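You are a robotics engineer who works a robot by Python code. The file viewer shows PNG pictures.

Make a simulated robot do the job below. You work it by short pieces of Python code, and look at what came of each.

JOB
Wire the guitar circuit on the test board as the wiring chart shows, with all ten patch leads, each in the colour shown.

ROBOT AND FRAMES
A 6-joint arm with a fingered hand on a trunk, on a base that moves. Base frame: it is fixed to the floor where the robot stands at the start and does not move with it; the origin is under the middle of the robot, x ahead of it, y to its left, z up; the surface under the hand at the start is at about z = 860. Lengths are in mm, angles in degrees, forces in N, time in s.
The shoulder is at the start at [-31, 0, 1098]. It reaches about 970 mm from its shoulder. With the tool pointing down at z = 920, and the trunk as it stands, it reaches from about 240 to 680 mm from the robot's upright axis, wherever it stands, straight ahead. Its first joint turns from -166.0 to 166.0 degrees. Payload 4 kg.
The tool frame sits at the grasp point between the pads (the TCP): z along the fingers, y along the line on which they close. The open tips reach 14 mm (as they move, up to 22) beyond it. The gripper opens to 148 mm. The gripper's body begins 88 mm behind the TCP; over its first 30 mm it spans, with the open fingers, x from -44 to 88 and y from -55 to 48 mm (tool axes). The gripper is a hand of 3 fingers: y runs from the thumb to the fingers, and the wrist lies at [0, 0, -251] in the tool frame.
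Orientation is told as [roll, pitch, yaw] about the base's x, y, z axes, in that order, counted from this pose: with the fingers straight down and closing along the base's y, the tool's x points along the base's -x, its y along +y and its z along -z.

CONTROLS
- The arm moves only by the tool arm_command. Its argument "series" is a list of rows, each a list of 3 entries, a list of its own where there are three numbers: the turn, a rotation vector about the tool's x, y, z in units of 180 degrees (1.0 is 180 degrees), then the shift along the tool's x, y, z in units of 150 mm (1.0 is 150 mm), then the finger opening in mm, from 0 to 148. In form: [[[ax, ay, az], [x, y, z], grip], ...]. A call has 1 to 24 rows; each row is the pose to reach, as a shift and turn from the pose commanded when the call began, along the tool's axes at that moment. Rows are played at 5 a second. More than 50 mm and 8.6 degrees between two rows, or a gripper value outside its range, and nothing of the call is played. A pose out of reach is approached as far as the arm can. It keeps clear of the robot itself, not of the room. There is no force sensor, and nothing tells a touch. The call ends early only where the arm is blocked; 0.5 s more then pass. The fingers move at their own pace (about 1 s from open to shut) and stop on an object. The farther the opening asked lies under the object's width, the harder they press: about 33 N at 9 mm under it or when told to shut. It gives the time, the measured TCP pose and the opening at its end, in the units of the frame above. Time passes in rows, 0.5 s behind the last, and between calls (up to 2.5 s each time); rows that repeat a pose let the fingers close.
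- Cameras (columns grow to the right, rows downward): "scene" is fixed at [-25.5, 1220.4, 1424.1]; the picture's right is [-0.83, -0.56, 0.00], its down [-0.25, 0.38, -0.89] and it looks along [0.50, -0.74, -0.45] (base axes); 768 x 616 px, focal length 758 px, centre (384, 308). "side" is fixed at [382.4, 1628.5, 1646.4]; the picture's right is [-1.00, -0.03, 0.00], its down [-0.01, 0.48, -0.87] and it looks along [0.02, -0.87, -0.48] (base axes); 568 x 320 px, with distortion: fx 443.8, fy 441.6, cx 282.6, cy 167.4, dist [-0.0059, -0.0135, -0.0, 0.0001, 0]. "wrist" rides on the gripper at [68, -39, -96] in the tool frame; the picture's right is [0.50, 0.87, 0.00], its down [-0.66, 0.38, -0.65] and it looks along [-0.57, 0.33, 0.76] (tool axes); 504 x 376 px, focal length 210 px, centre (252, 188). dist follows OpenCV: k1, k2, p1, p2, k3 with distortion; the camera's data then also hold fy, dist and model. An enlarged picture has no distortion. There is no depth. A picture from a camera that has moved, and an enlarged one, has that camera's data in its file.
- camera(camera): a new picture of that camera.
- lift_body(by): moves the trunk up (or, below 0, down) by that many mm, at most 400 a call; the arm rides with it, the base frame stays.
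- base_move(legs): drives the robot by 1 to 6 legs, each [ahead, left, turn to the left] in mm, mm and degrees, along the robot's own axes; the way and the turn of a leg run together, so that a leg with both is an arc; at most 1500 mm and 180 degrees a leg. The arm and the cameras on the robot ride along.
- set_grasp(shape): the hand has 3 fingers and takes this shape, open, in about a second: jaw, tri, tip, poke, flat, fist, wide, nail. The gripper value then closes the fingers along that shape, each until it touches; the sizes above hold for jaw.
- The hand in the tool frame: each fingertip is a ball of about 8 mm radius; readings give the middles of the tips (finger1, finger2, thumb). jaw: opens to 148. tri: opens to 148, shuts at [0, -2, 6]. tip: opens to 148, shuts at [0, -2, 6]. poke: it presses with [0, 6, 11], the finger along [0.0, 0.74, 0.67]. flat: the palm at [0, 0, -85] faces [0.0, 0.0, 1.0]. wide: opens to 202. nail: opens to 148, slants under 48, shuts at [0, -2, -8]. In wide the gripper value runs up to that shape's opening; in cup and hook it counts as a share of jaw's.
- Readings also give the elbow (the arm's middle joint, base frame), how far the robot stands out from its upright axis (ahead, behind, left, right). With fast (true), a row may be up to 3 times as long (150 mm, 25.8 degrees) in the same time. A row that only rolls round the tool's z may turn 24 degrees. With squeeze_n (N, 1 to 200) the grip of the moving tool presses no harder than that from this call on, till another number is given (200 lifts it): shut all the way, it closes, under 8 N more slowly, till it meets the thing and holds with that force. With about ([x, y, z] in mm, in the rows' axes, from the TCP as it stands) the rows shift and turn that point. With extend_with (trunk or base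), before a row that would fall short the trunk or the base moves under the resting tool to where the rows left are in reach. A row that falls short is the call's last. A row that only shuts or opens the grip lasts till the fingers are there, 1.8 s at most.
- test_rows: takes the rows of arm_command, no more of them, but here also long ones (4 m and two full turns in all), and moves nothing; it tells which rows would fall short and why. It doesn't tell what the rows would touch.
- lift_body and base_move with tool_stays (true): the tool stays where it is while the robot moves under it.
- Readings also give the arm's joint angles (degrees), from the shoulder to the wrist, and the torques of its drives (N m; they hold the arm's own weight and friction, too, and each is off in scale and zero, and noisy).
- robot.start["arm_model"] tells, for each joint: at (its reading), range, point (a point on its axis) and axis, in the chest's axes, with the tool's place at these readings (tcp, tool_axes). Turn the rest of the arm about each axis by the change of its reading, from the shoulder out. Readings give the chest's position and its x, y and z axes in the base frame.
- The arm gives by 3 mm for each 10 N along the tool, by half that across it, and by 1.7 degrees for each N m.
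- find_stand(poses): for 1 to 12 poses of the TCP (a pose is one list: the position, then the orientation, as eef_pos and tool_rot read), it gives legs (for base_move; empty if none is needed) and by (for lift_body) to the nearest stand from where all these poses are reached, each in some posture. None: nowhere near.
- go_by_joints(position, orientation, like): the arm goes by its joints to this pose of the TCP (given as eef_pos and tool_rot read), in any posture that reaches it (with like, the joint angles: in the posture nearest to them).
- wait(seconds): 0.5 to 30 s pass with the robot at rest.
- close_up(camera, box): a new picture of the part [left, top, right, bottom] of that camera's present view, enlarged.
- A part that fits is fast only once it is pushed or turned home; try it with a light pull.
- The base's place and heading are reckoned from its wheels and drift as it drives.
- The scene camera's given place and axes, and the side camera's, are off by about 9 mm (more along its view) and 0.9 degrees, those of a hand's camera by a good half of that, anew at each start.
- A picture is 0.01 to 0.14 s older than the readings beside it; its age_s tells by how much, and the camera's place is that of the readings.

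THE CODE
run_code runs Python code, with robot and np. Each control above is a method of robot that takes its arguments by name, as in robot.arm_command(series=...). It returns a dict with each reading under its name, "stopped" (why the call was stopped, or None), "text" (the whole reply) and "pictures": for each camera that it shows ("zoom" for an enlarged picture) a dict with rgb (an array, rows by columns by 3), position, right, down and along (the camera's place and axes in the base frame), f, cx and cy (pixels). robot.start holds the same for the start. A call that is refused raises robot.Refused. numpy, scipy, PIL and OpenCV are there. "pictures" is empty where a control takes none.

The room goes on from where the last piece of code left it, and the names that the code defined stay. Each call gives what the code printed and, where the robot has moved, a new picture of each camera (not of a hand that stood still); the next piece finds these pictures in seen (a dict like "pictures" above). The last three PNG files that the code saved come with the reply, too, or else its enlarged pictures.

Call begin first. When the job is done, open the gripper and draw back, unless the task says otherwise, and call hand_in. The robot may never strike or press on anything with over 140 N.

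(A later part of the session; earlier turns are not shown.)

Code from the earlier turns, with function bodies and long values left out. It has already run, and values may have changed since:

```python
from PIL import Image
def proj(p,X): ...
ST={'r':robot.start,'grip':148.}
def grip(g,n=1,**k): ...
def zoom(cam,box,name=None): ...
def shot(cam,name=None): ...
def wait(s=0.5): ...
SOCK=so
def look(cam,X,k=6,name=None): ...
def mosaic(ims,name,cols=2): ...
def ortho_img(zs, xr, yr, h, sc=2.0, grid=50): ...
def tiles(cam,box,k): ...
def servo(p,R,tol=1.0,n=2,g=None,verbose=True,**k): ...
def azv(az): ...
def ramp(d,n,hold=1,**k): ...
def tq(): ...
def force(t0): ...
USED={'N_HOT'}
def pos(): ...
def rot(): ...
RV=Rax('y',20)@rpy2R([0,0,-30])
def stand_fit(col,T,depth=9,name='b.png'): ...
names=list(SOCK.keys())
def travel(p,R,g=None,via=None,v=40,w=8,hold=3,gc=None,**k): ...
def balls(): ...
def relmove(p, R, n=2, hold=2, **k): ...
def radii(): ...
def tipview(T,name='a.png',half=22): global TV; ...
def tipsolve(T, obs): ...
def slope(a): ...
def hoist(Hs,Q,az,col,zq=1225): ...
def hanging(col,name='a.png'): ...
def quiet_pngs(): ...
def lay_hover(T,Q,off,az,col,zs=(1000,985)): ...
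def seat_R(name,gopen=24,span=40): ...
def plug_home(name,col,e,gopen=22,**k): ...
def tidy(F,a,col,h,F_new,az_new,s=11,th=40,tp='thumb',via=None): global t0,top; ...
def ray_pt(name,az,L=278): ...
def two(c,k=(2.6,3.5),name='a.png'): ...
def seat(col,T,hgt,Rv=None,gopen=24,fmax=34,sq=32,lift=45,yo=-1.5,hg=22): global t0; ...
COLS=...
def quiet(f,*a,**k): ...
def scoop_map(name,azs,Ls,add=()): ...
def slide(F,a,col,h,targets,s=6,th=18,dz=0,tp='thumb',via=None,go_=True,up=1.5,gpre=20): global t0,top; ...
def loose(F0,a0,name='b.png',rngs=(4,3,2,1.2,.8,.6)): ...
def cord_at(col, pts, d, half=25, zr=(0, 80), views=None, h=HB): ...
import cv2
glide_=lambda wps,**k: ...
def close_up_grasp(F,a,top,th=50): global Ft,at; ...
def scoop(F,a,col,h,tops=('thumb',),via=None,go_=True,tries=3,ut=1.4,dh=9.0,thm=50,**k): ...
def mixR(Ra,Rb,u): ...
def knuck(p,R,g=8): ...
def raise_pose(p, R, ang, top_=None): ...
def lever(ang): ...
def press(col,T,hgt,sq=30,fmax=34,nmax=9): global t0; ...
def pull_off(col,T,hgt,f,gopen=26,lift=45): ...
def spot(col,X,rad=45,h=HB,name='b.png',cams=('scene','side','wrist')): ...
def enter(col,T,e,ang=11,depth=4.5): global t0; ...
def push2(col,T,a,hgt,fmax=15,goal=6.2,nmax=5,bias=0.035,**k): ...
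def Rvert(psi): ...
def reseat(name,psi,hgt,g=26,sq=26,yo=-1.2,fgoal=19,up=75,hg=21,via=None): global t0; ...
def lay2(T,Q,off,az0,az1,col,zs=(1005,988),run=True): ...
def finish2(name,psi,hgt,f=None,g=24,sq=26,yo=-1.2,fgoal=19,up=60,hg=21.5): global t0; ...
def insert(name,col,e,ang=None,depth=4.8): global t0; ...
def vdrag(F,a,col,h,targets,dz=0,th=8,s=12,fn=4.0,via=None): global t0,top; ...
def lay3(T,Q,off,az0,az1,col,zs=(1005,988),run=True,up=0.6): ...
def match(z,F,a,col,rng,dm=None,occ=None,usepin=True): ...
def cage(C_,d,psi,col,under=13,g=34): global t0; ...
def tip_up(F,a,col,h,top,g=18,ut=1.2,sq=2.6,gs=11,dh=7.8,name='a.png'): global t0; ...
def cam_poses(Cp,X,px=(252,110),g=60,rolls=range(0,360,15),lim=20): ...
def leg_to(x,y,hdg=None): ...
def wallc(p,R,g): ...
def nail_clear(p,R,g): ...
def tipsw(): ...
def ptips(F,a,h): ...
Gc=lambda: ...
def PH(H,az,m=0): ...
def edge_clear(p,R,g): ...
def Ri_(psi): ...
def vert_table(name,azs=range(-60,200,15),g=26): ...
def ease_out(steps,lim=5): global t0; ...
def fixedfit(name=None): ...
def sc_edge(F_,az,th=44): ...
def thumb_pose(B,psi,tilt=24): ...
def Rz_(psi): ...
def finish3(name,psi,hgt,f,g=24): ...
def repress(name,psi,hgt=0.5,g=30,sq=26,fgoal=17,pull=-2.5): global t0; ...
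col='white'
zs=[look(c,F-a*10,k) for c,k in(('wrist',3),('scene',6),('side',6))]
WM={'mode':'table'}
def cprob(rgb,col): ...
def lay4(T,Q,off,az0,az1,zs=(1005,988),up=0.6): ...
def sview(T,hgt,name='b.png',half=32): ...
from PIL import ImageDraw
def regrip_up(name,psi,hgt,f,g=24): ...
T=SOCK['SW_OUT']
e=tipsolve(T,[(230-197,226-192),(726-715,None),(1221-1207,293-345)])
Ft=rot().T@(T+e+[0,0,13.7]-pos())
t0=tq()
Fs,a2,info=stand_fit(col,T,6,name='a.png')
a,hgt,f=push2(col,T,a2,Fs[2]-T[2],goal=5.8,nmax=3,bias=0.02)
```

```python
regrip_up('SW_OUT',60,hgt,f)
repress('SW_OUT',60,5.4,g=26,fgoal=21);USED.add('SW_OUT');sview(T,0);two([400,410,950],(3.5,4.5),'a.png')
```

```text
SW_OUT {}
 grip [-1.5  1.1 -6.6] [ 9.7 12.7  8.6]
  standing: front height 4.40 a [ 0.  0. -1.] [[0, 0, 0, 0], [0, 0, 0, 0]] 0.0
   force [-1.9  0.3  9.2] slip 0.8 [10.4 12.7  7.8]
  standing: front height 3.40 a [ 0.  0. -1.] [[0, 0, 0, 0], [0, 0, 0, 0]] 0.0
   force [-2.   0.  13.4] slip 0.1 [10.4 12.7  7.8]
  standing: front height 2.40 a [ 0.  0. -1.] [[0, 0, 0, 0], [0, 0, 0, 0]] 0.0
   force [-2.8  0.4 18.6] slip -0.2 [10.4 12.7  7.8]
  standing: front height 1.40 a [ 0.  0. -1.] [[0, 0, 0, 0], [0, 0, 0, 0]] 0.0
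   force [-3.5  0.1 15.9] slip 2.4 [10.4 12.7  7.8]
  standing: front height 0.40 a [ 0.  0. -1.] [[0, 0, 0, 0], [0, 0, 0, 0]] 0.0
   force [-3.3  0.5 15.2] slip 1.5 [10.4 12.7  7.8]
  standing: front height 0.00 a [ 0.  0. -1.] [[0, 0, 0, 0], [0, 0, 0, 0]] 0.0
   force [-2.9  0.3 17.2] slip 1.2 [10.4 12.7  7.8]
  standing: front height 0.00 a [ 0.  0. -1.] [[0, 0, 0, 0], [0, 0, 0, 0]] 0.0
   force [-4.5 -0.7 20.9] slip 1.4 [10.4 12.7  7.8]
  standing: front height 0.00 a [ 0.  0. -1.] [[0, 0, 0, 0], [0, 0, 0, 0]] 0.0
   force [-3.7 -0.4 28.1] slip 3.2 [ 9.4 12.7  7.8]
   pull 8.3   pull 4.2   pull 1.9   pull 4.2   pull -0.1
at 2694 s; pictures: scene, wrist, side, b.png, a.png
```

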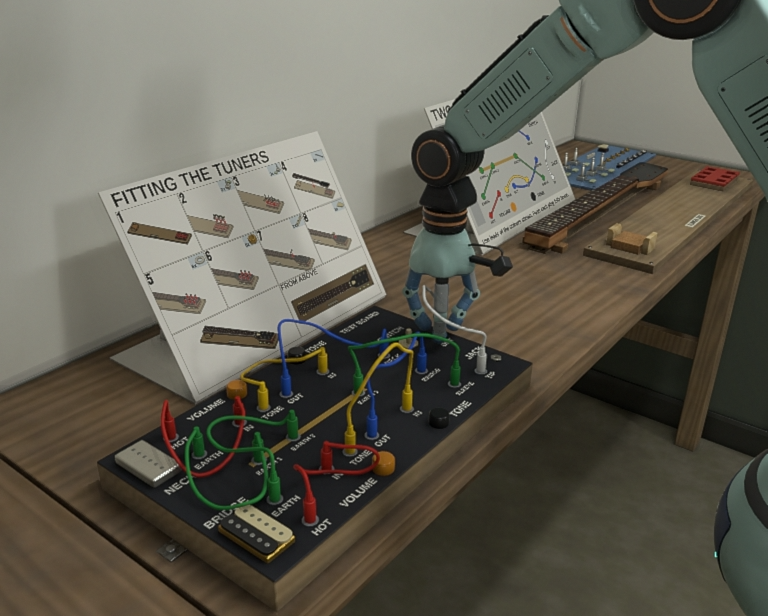

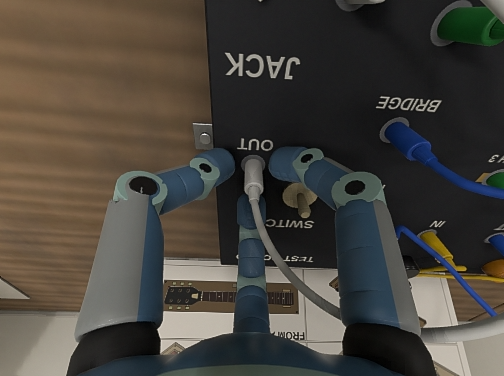

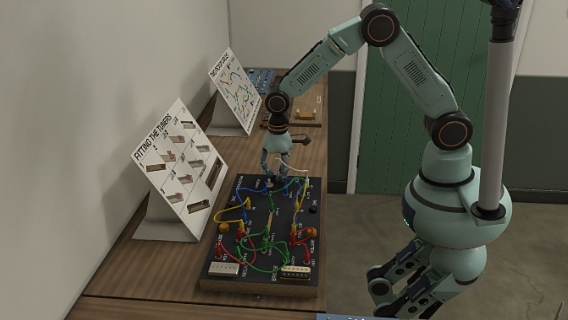

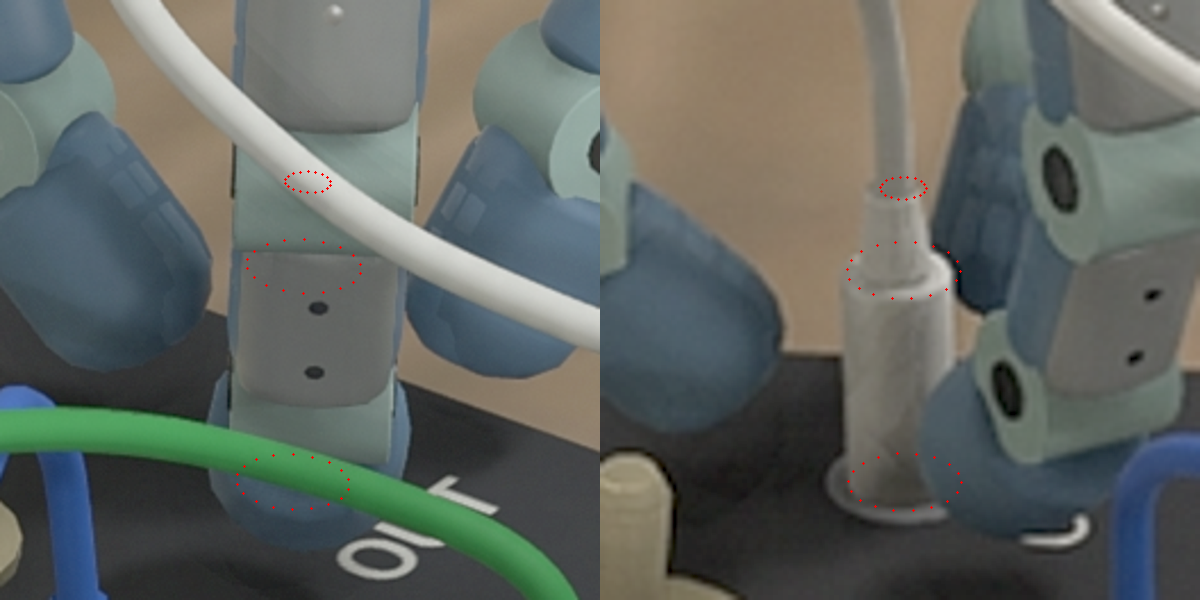

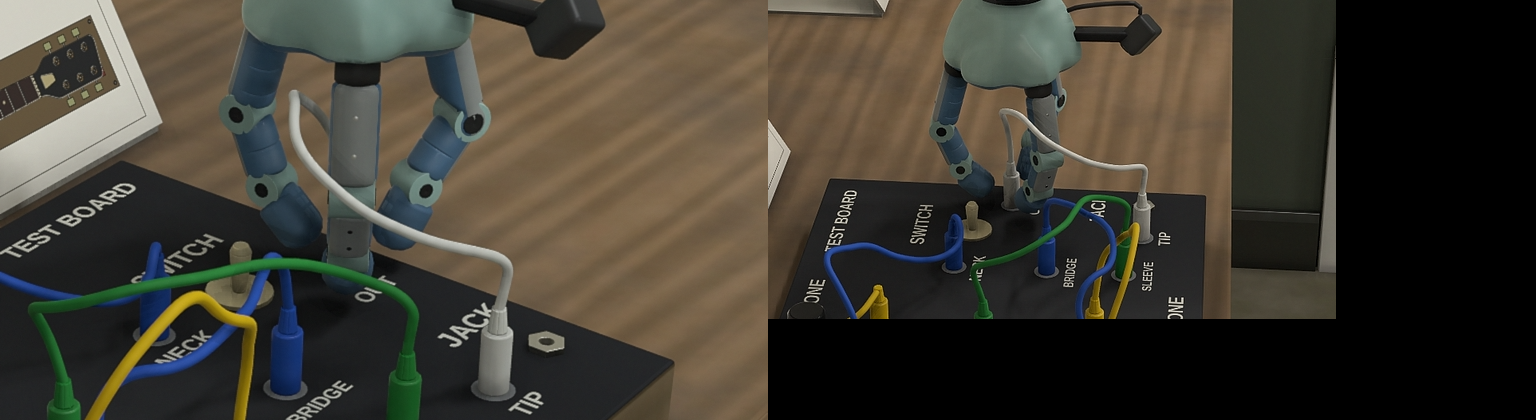

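```python
R=Rvert(60);pv=T+[0,0,27]-1.2*R[:,1];relmove(pv,R,n=1,hold=1,g=26);servo(pv,R,tol=0.9,verbose=False)
t0=tq();grip(0,2,squeeze_n=24);print('grip',force(t0).round(1),radii());sview(T,0,'a.png')
ramp([0,0,-5.5],2,hold=1)
for i in range(4):
    f=force(t0);print(f.round(1),pos()[2].round(1))
    if f[2]>19: break
    ramp([0,0,-1.5],1,hold=1)
ramp([0,0,f[2]*.2],2,hold=1);print(force(t0).round(1));grip(26,2)
u=azv(-105);print(ease_out([[0,0,12],u*7+[0,0,12],u*10+[0,0,12],u*10+[0,0,18]],lim=4));two([400,400,970],(3.5,4.5),'b.png')
```

```text
grip [ 0.   0.3 -4.5] [ 9.5 13.6  8.1]
[-1.3  0.2  8.9] 925.2
[-1.3  0.2 14.9] 924.8
[-3.  -0.7 17.7] 924.7
[-3.5 -1.1 21.1] 925.2
[-2.3  0.2 11.4]
[426. 388. 933.] [-0.4  0.1 -1. ] [21.8 22.  21.1]
[425. 381. 945.] [0.4 0.6 0.5] [21.8 22.  21.1]
[423. 371. 957.] [-0.6 -0.6  0.8] [21.8 22.  21.1]
[420. 361. 974.] [-0.1  0.1  0.4] [21.8 22.  21.1]
True
at 2707 s; pictures: scene, wrist, side, a.png, b.png
```

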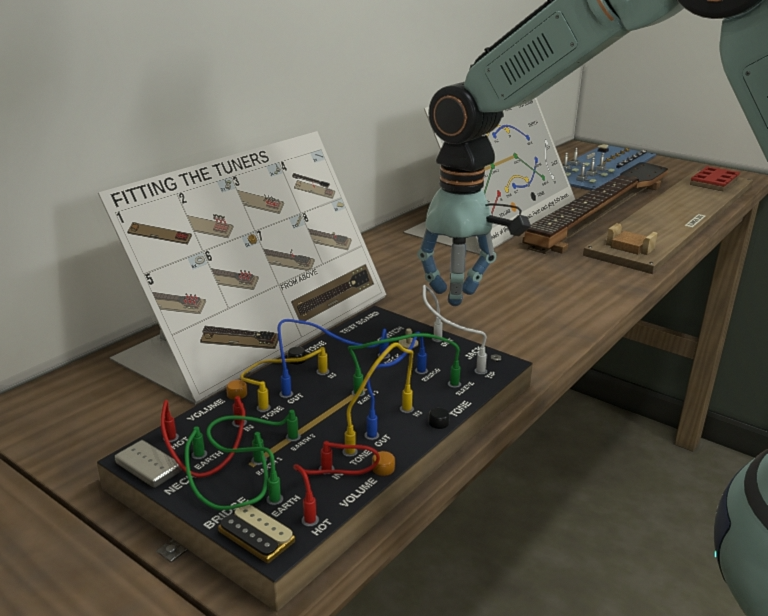

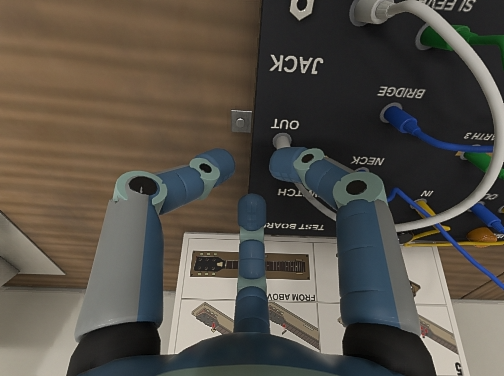

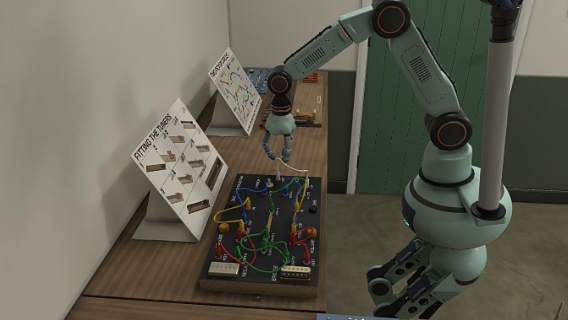

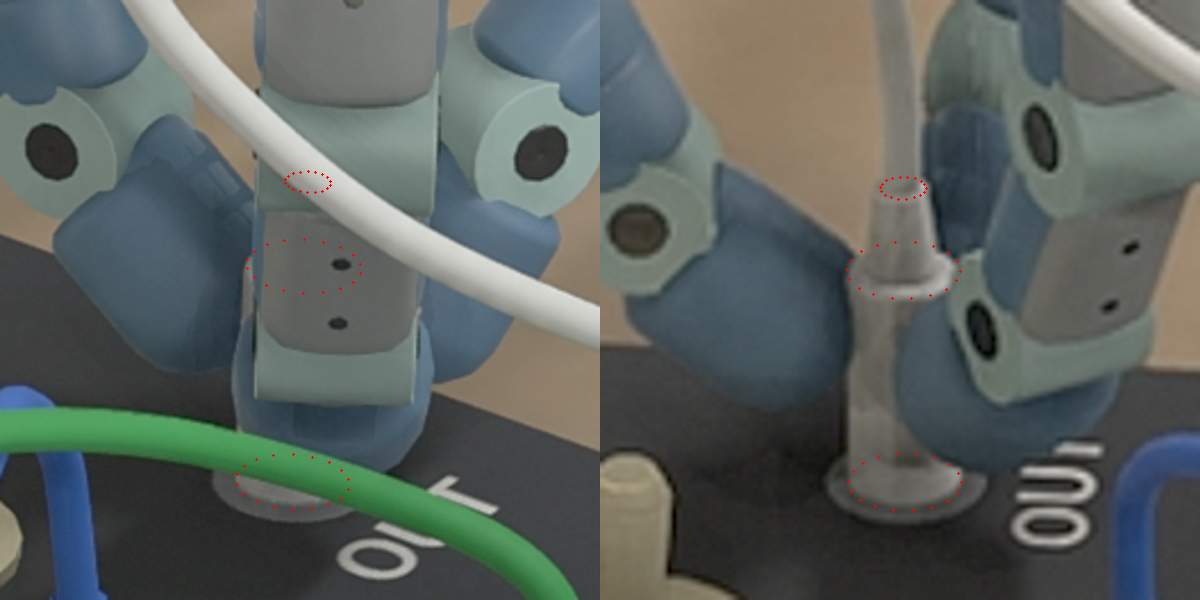

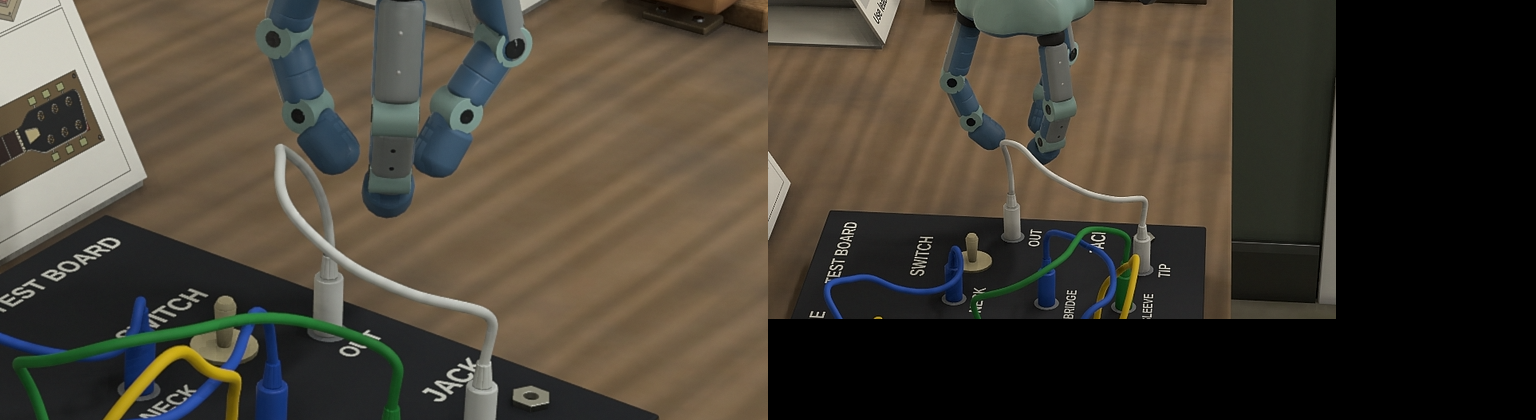

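```python
print(ease_out([azv(-105)*25+[0,0,20],azv(-105)*30+[0,0,30],[0,-20,45]],lim=4))
res={};ims=[]
for n in names:
    if COLS[n]=='white': continue
    print('%-10s %-6s'%(n,COLS[n]),end='');Fs,a2,info=stand_fit(COLS[n],SOCK[n],13.7,name=None);res[n]=Fs[2]-SOCK[n][2]
def seat_tiles(ns,name,cam='scene',half=24,px=300,ncol=5):
    ims=[]
    for n in ns:
        T_=SOCK[n];z=look(cam,T_+[0,0,16],6);u=proj(z,T_+[0,0,16]);r=int(half*z['f']/((T_-z['position'])@z['along']));b=(int(u[0]-r),int(u[1]-r));k=px/(2*r)
        im=Image.fromarray(z['rgb']).crop((b[0],b[1],b[0]+2*r,b[1]+2*r)).resize((px,px),Image.BICUBIC);im=Image.fromarray((255*(np.array(im)/255.)**0.7).astype(np.uint8));d=ImageDraw.Draw(im);d.text((4,4),n,fill=(255,255,255));ims.append(im)
    mosaic(ims,name,ncol)
seat_tiles(names,'a.png');seat_tiles(names,'b.png','side')
```

```text
[416. 337. 995.] [ 0.4  0.4 -0.5] [21.8 22.  21.1]
[ 407.  307. 1025.] [-0.6  0.  -0.8] [21.8 22.  21.1]
[ 408.  288. 1070.] [-0.6 -0.   1.5] [21.8 22.  21.1]
True
N_HOT      red     standing: front height 0.45 a [ 0.01 -0.05 -1.  ] [[0, 4, 0, 0], [28, 21, 0, 0]] 0.12
N_EARTH    green   standing: front height 0.17 a [ 0.01 -0.01 -1.  ] [[25, 17, 0, 0], [22, 16, 0, 0]] 0.1
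NV_IN      red     standing: front height 0.08 a [ 0.01 -0.   -1.  ] [[16, 18, 0, 0], [27, 12, 0, 0]] 0.16
NV_TONE    yellow  standing: front height 0.24 a [ 0.01  0.01 -1.  ] [[28, 21, 0, 0], [24, 11, 0, 0]] 0.23
NV_OUT     blue    standing: front height 0.09 a [ 0.03 -0.01 -1.  ] [[28, 21, 0, 0], [23, 15, 0, 0]] 0.12
NT_IN      yellow  standing: front height 0.39 a [ 0.03 -0.03 -1.  ] [[28, 21, 0, 0], [24, 17, 0, 0]] 0.16
SW_NECK    blue    standing: front height 0.26 a [ 0.02  0.01 -1.  ] [[16, 12, 0, 0], [25, 17, 0, 0]] 0.14
SW_BRIDGE  blue    standing: front height 0.12 a [ 0.01 -0.01 -1.  ] [[28, 21, 0, 0], [25, 13, 0, 0]] 0.09
SLEEVE     green   standing: front height 0.31 a [ 0.03 -0.03 -1.  ] [[28, 21, 0, 0], [14, 7, 0, 0]] 0.22
E1         green   standing: front height -0.08 a [-0.01  0.01 -1.  ] [[22, 16, 0, 0], [22, 17, 0, 0]] 0.14
E2         green   standing: front height -0.00 a [-0.01  0.   -1.  ] [[26, 17, 0, 0], [23, 20, 0, 0]] 0.16
E3         green   standing: front height 0.25 a [-0.01  0.   -1.  ] [[20, 17, 0, 0], [28, 21, 0, 0]] 0.11
B_EARTH    green   standing: front height 0.22 a [ 0.01  0.   -1.  ] [[26, 20, 0, 0], [22, 18, 0, 0]] 0.1
B_HOT      red     standing: front height 0.26 a [ 0.01 -0.   -1.  ] [[28, 21, 0, 0], [28, 21, 0, 0]] 0.08
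BV_IN      red     standing: front height -0.26 a [ 0.01 -0.   -1.  ] [[28, 11, 0, 0], [27, 8, 0, 0]] 0.19
BV_TONE    yellow  standing: front height 0.58 a [ 0.03 -0.01 -1.  ] [[22, 21, 0, 0], [21, 9, 0, 0]] 0.14
BV_OUT     blue    standing: front height -0.08 a [ 0.01 -0.01 -1.  ] [[28, 21, 0, 0], [22, 5, 0, 0]] 0.14
BT_IN      yellow  standing: front height 0.29 a [ 0.02 -0.02 -1.  ] [[28, 21, 0, 0], [14, 14, 0, 0]] 0.16
at 2710 s; pictures: scene, wrist, side, a.png, b.png
```

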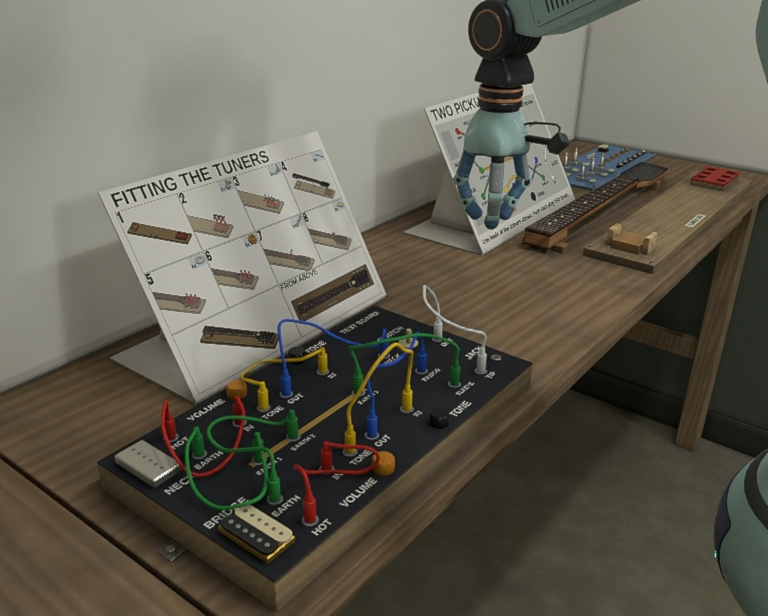

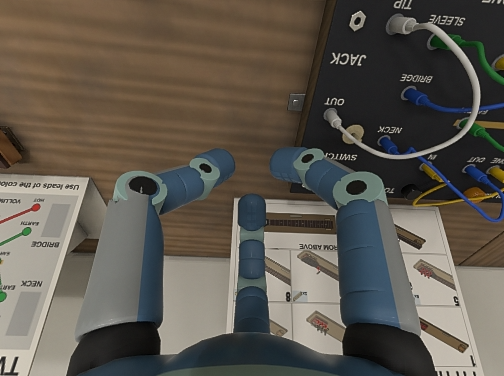

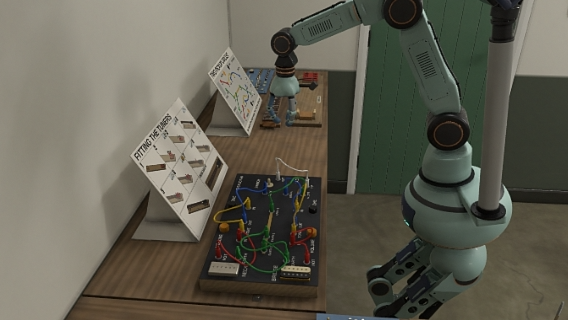

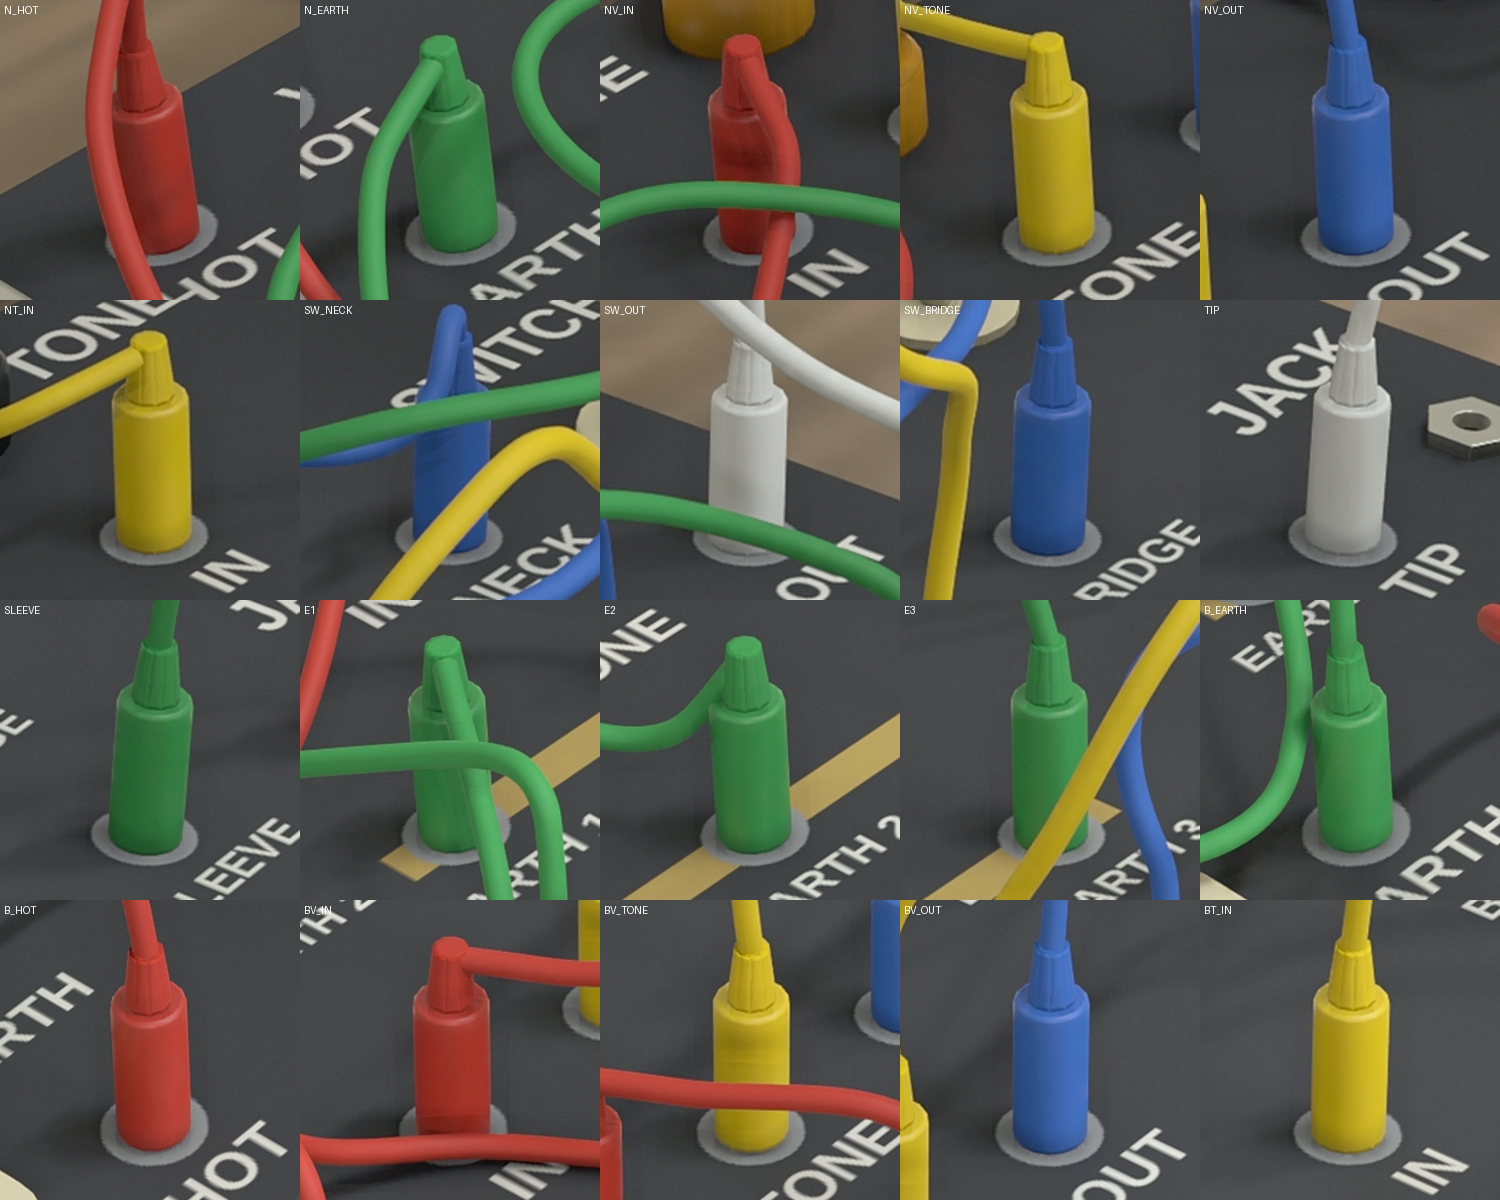

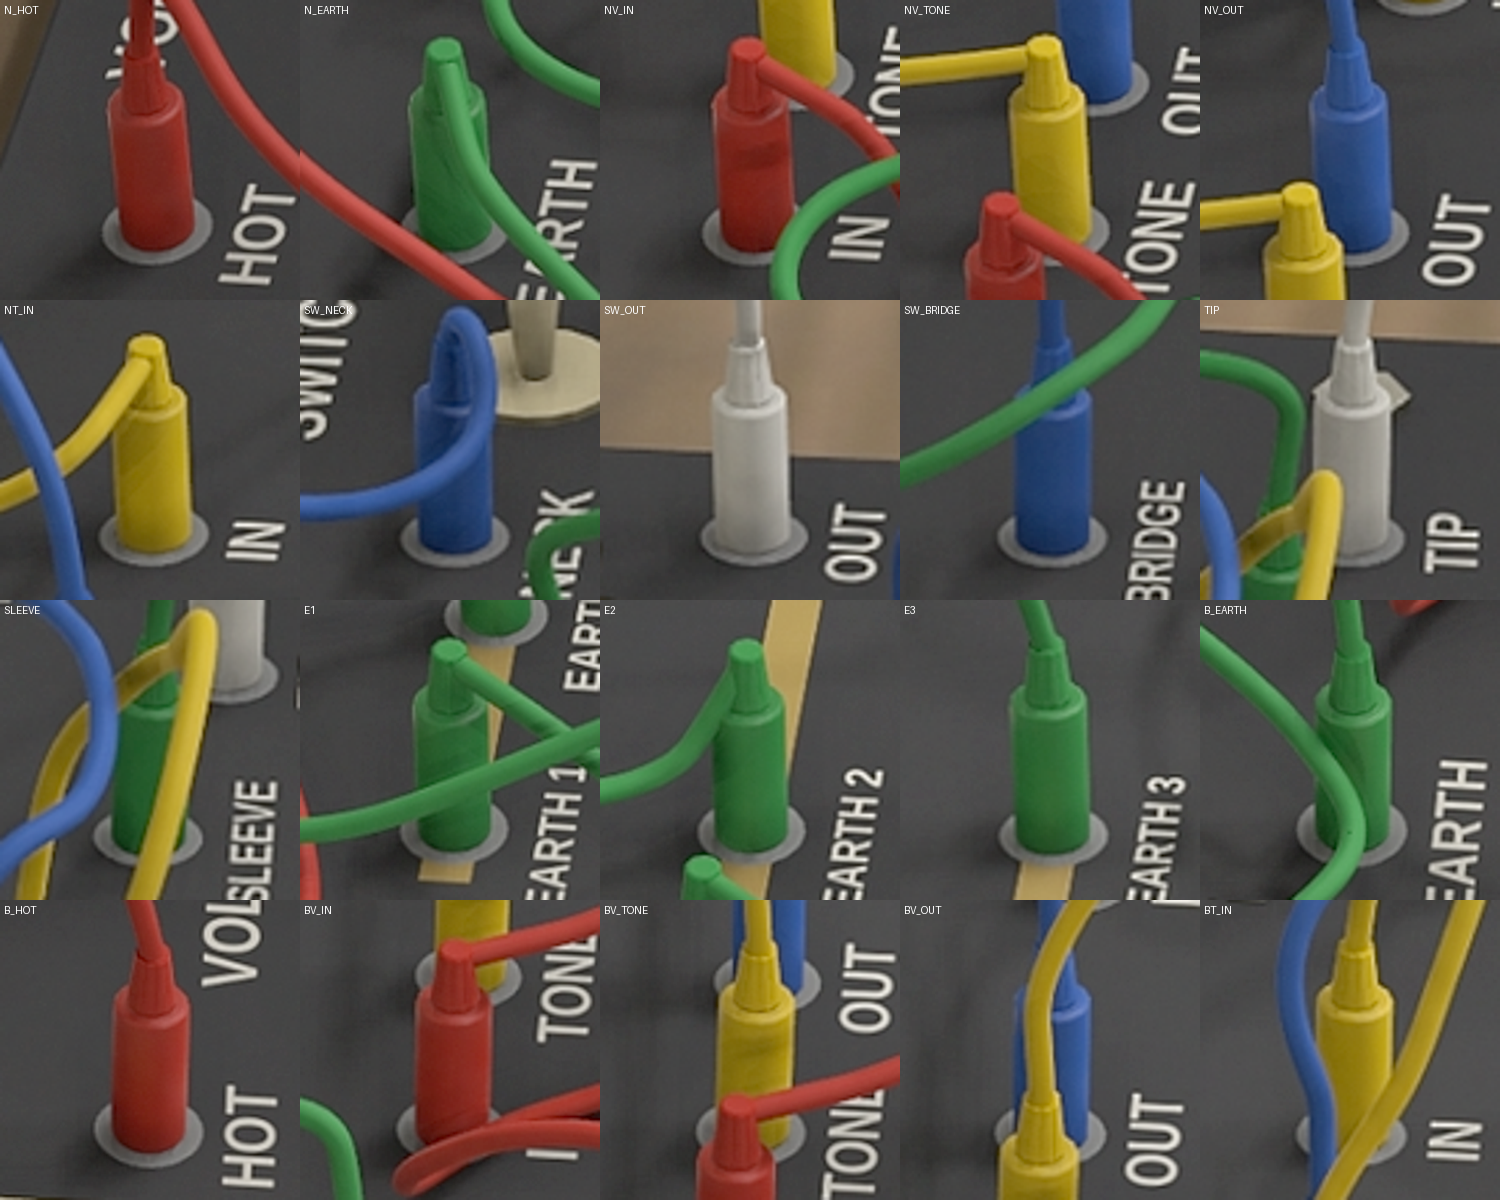

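```python
ims=[]
for n in('BV_TONE','BV_OUT','BT_IN','NT_IN','NV_TONE','N_HOT','TIP','SW_OUT'):
    T_=SOCK[n];cam='side' if n in('N_HOT','SW_OUT') else 'scene';z=look(cam,T_,6);u=proj(z,T_);r=int(11*z['f']/((T_-z['position'])@z['along']));b=(int(u[0]-r),int(u[1]-r));k=375/(2*r)
    im=Image.fromarray(z['rgb']).crop((b[0],b[1],b[0]+2*r,b[1]+2*r)).resize((375,375),Image.BICUBIC);im=Image.fromarray((255*(np.array(im)/255.)**0.7).astype(np.uint8));d=ImageDraw.Draw(im);d.text((4,4),n,fill=(255,255,255))
    for rr,cc in((6,(255,0,255)),(8.6,(0,255,255))):
        for t in np.arange(0,360,12):
            q=(proj(z,T_+rr*azv(t))+.5-b)*k;d.ellipse([q[0]-1,q[1]-1,q[0]+1,q[1]+1],fill=cc)
    ims.append(im)
mosaic(ims,'a.png',4)
for g in(18,22): vert_table('BV_TONE',range(46,68,3),g)
two([375,660,950],(5,6),'b.png')
```

```text
BV_TONE 46:2(BV_IN) 49:3(BV_IN) 52:5(BV_IN) 55:5(BV_OUT) 58:4(BV_OUT) 61:3(BV_OUT) 64:1(BV_OUT) 67:0(BV_OUT)
BV_TONE 46:1(BV_IN) 49:3(BV_IN) 52:4(BV_IN) 55:5(BV_OUT) 58:3(BV_OUT) 61:2(BV_OUT) 64:1(BV_OUT) 67:0(BV_OUT)
at 2710 s; pictures: a.png, b.png
```

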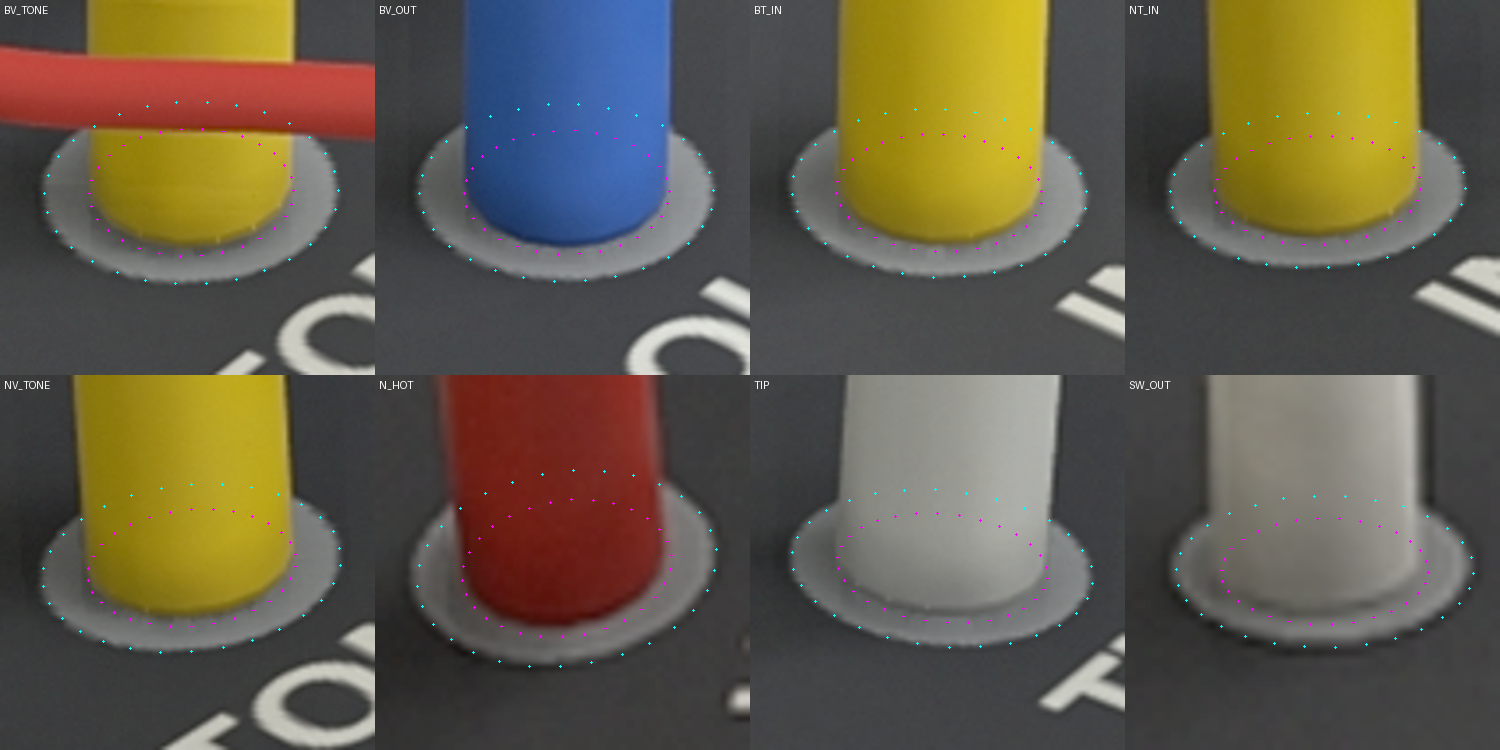

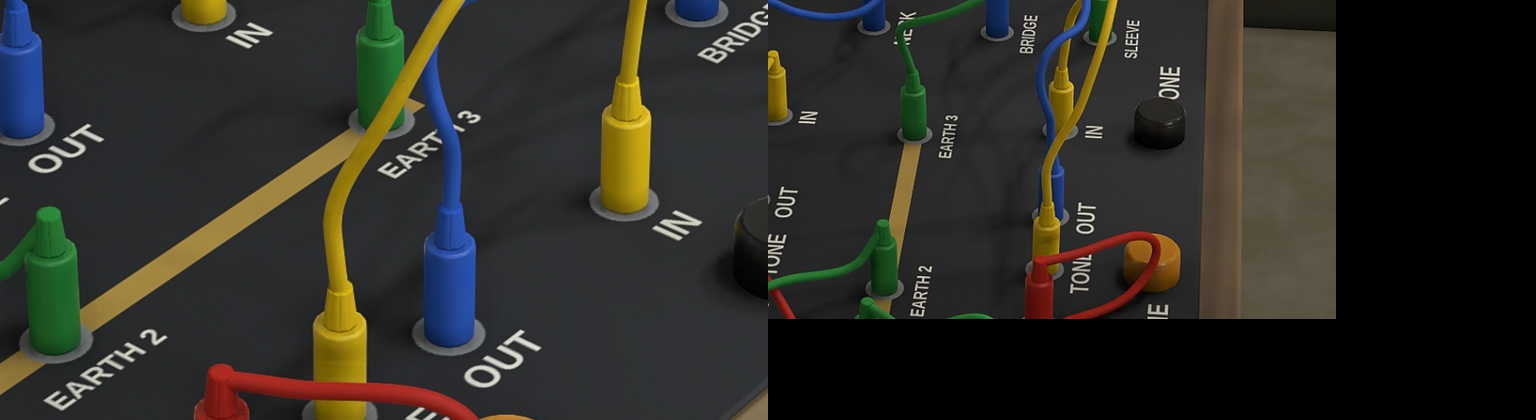

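```python
ramp([0,0,110],4,hold=1,g=100,squeeze_n=200)
travel((420,610,1260),RV,g=148,squeeze_n=200,via=[np.array([410,330,1250.])])
zs=tiles('wrist',[100,0,420,245],3);im=ortho_img(zs,(270,630),(330,890),915,2.5,grid=10000);im.save('a.png')
z=zoom('scene',[415,70,595,260]);Image.fromarray(z['rgb']).resize((1152,924),Image.BICUBIC).save('b.png')
```

```text
psi -4.069267066428578e-15
0 q [  9.  13.  64.   1.  99. -69.]  {}
1 q [-22.  41.  17.   5. 132. -34.] {'j5', 'reach'} {}
psi 360.0
0 q [ 12.  10.  74.   1.  89. -36.]  {}
1 q [10. 12. 66.  1. 97.  3.]  {}
2 q [ 9. 13. 64.  1. 99. 13.]  {}
3 q [  6.  13.  62.   0. 101.  43.]  {}
4 q [  1.  15.  60.   0. 104.  83.]  {}
5 q [ -3.  17.  56.   0. 108. 124.]  {}
6 q [ -8.  20.  52.   1. 111. 164.]  {}
7 q [-12.  24.  46.   1. 115. 205.] {'j6'} {}
8 q [-15.  29.  37.   2. 121. 245.] {'j6'} {}
9 q [-19.  38.  20.   4. 130. 286.] {'j6'} {}
10 q [-22.  35.  29.   5. 125. 325.] {'j6', 'reach'} {}
Traceback (most recent call last):
  File "code479", line 2, in <module>
    travel((420,610,1260),RV,g=148,squeeze_n=200,via=[np.array([410,330,1250.])])
    ~~~~~~^^^^^^^^^^^^^^^^^^^^^^^^^^^^^^^^^^^^^^^^^^^^^^^^^^^^^^^^^^^^^^^^^^^^^^^
  File "code105", line 16, in travel
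    return multi(plan_to(p,R,gc,via),g=g,v=v,w=w,hold=hold,chk=False,verbose=False,**k)
                 ~~~~~~~^^^^^^^^^^^^
  File "code105", line 13, in plan_to
    raise RuntimeError('no way')
RuntimeError: no way
at 2711 s; pictures: scene, wrist, side
```

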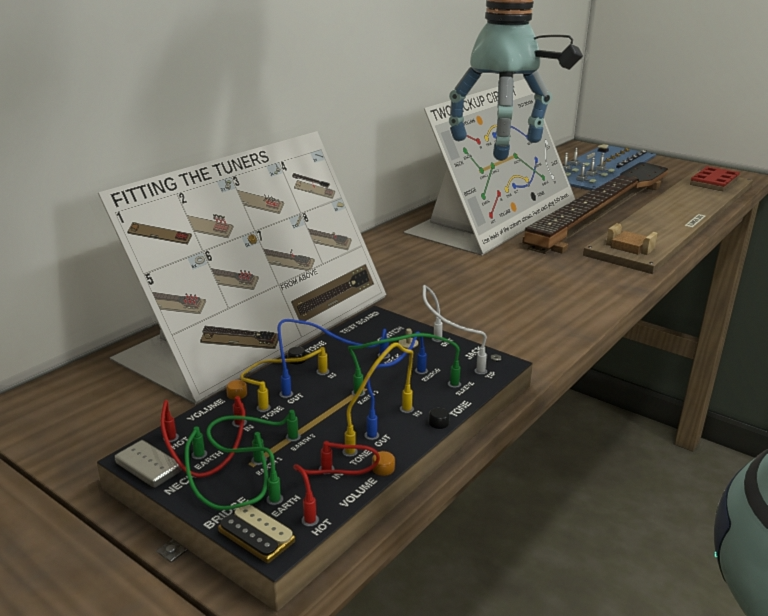

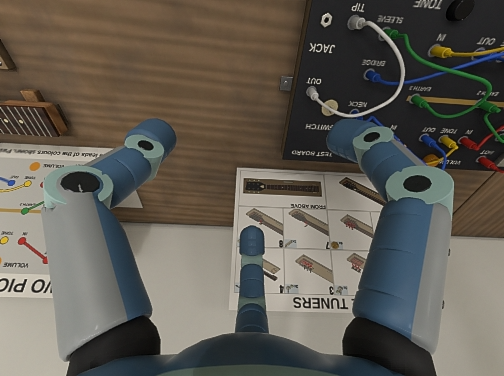

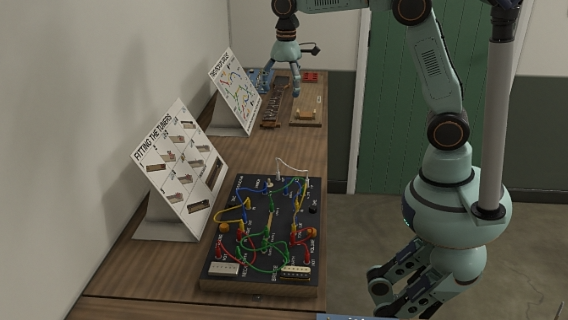

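```python
travel((395,610,1160),RV,g=148,squeeze_n=200,via=[np.array([400,330,1170.])]);print(balls()[:,2].round(0))
zs=tiles('wrist',[40,0,470,245],3);im=ortho_img(zs,(270,630),(330,890),915,2.5,grid=10000);im.save('a.png')
z=zoom('scene',[415,70,595,260]);Image.fromarray(z['rgb']).resize((1152,924),Image.BICUBIC).save('b.png')
```

```text
[1171. 1127. 1170.]
at 2714 s; pictures: scene, wrist, side, a.png, b.png
```

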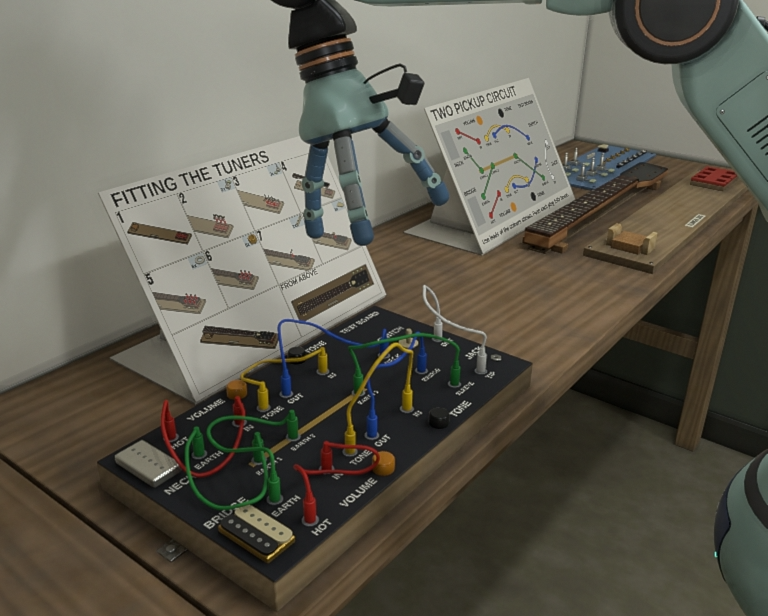

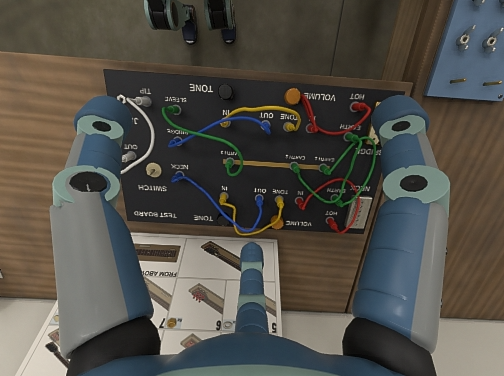

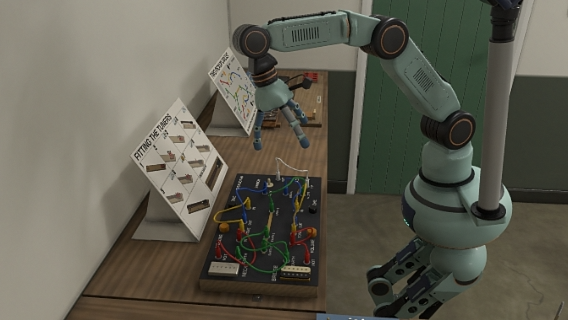

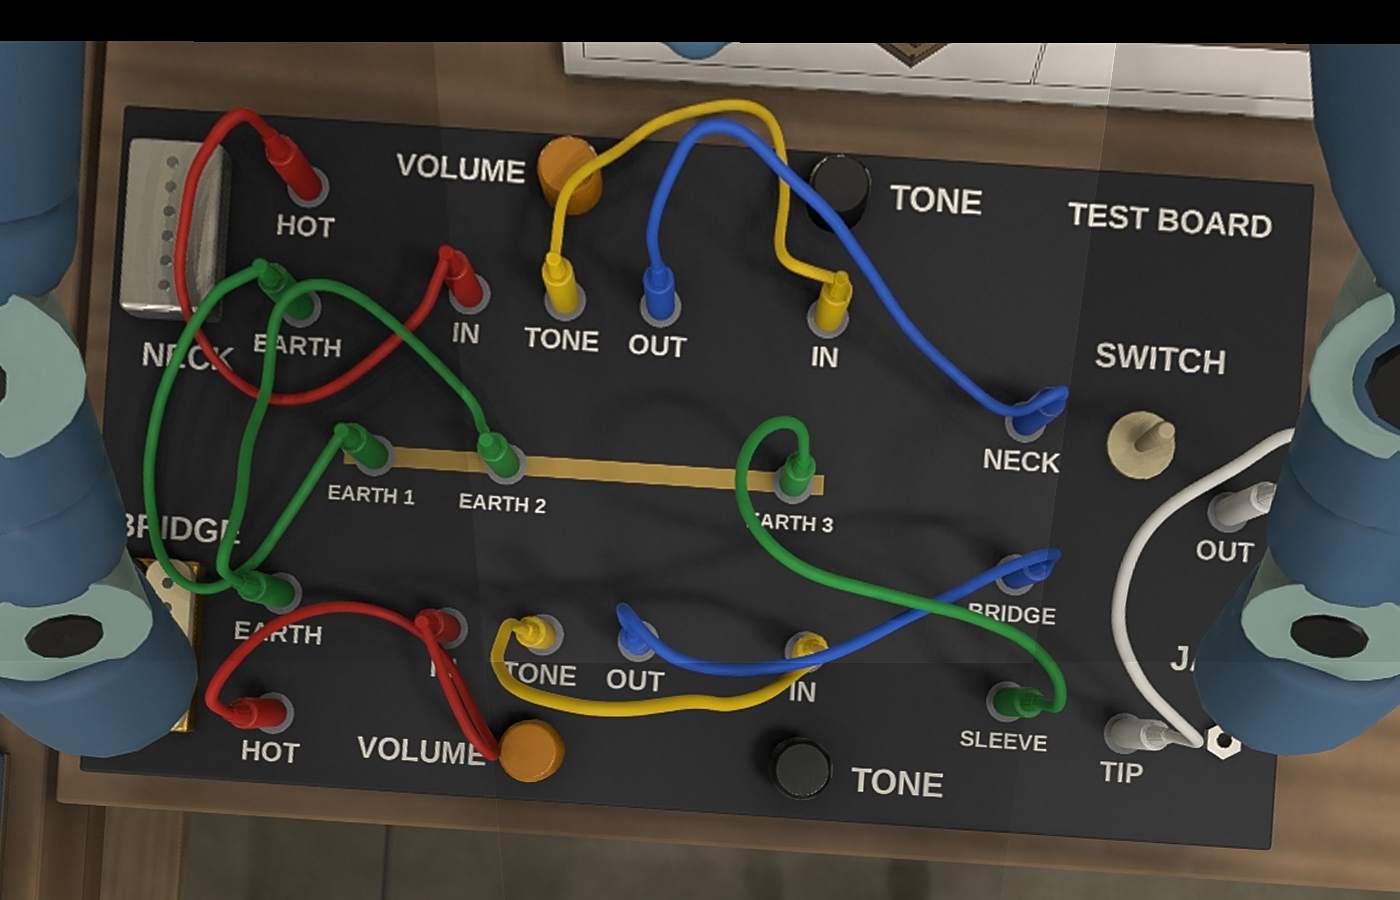

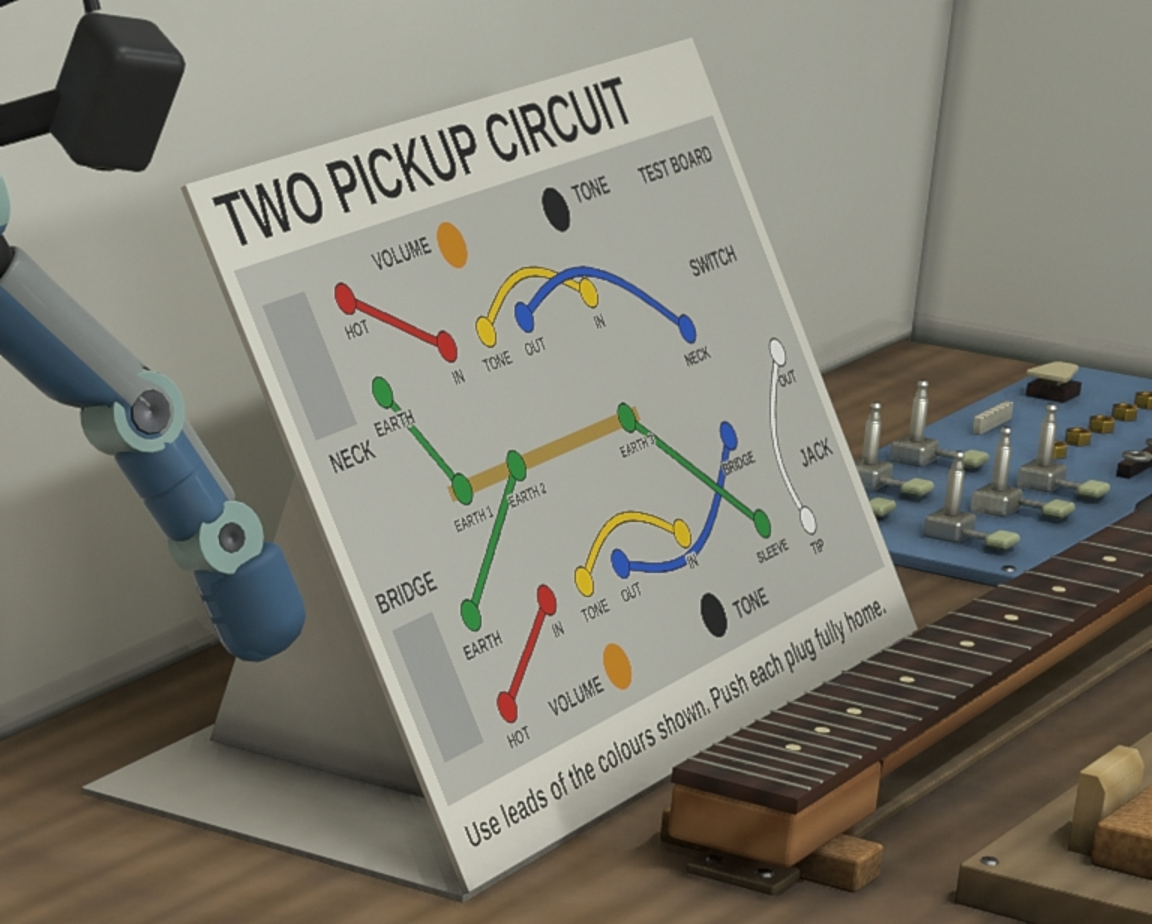

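```python
travel((230,430,1200),RV,g=148,squeeze_n=200);wait(5)
s0=robot.start['pictures']['scene']['rgb'];s1=shot('scene')['rgb']
mosaic([Image.fromarray(s0),Image.fromarray(s1)],'a.png',2)
d=np.abs(cv2.GaussianBlur(s0.astype(np.float32),(0,0),1)-cv2.GaussianBlur(s1.astype(np.float32),(0,0),1)).max(2);Image.fromarray(np.clip(d*4,0,255).astype(np.uint8)).resize((1152,924)).save('b.png')
print({n:round(float(quiet(stand_fit,COLS[n],SOCK[n],13.7,name=None)[0][2]-SOCK[n][2]),2) for n in names if COLS[n]!='white'})
seat_tiles(['TIP','SW_OUT'],'c.png','side',ncol=2);print(pos(),ST['r']['finger_gap'])
```

```text
{'N_HOT': 0.18, 'N_EARTH': 0.14, 'NV_IN': 0.03, 'NV_TONE': 0.09, 'NV_OUT': 0.02, 'NT_IN': 0.39, 'SW_NECK': 0.27, 'SW_BRIDGE': 0.16, 'SLEEVE': 0.33, 'E1': -0.11, 'E2': 0.0, 'E3': 0.24, 'B_EARTH': 0.22, 'B_HOT': 0.22, 'BV_IN': -0.32, 'BV_TONE': 0.53, 'BV_OUT': -0.08, 'BT_IN': 0.3}
[ 229.11  431.16 1201.17] 147.4
at 2721 s; pictures: scene, wrist, side, a.png, b.png, c.png
```

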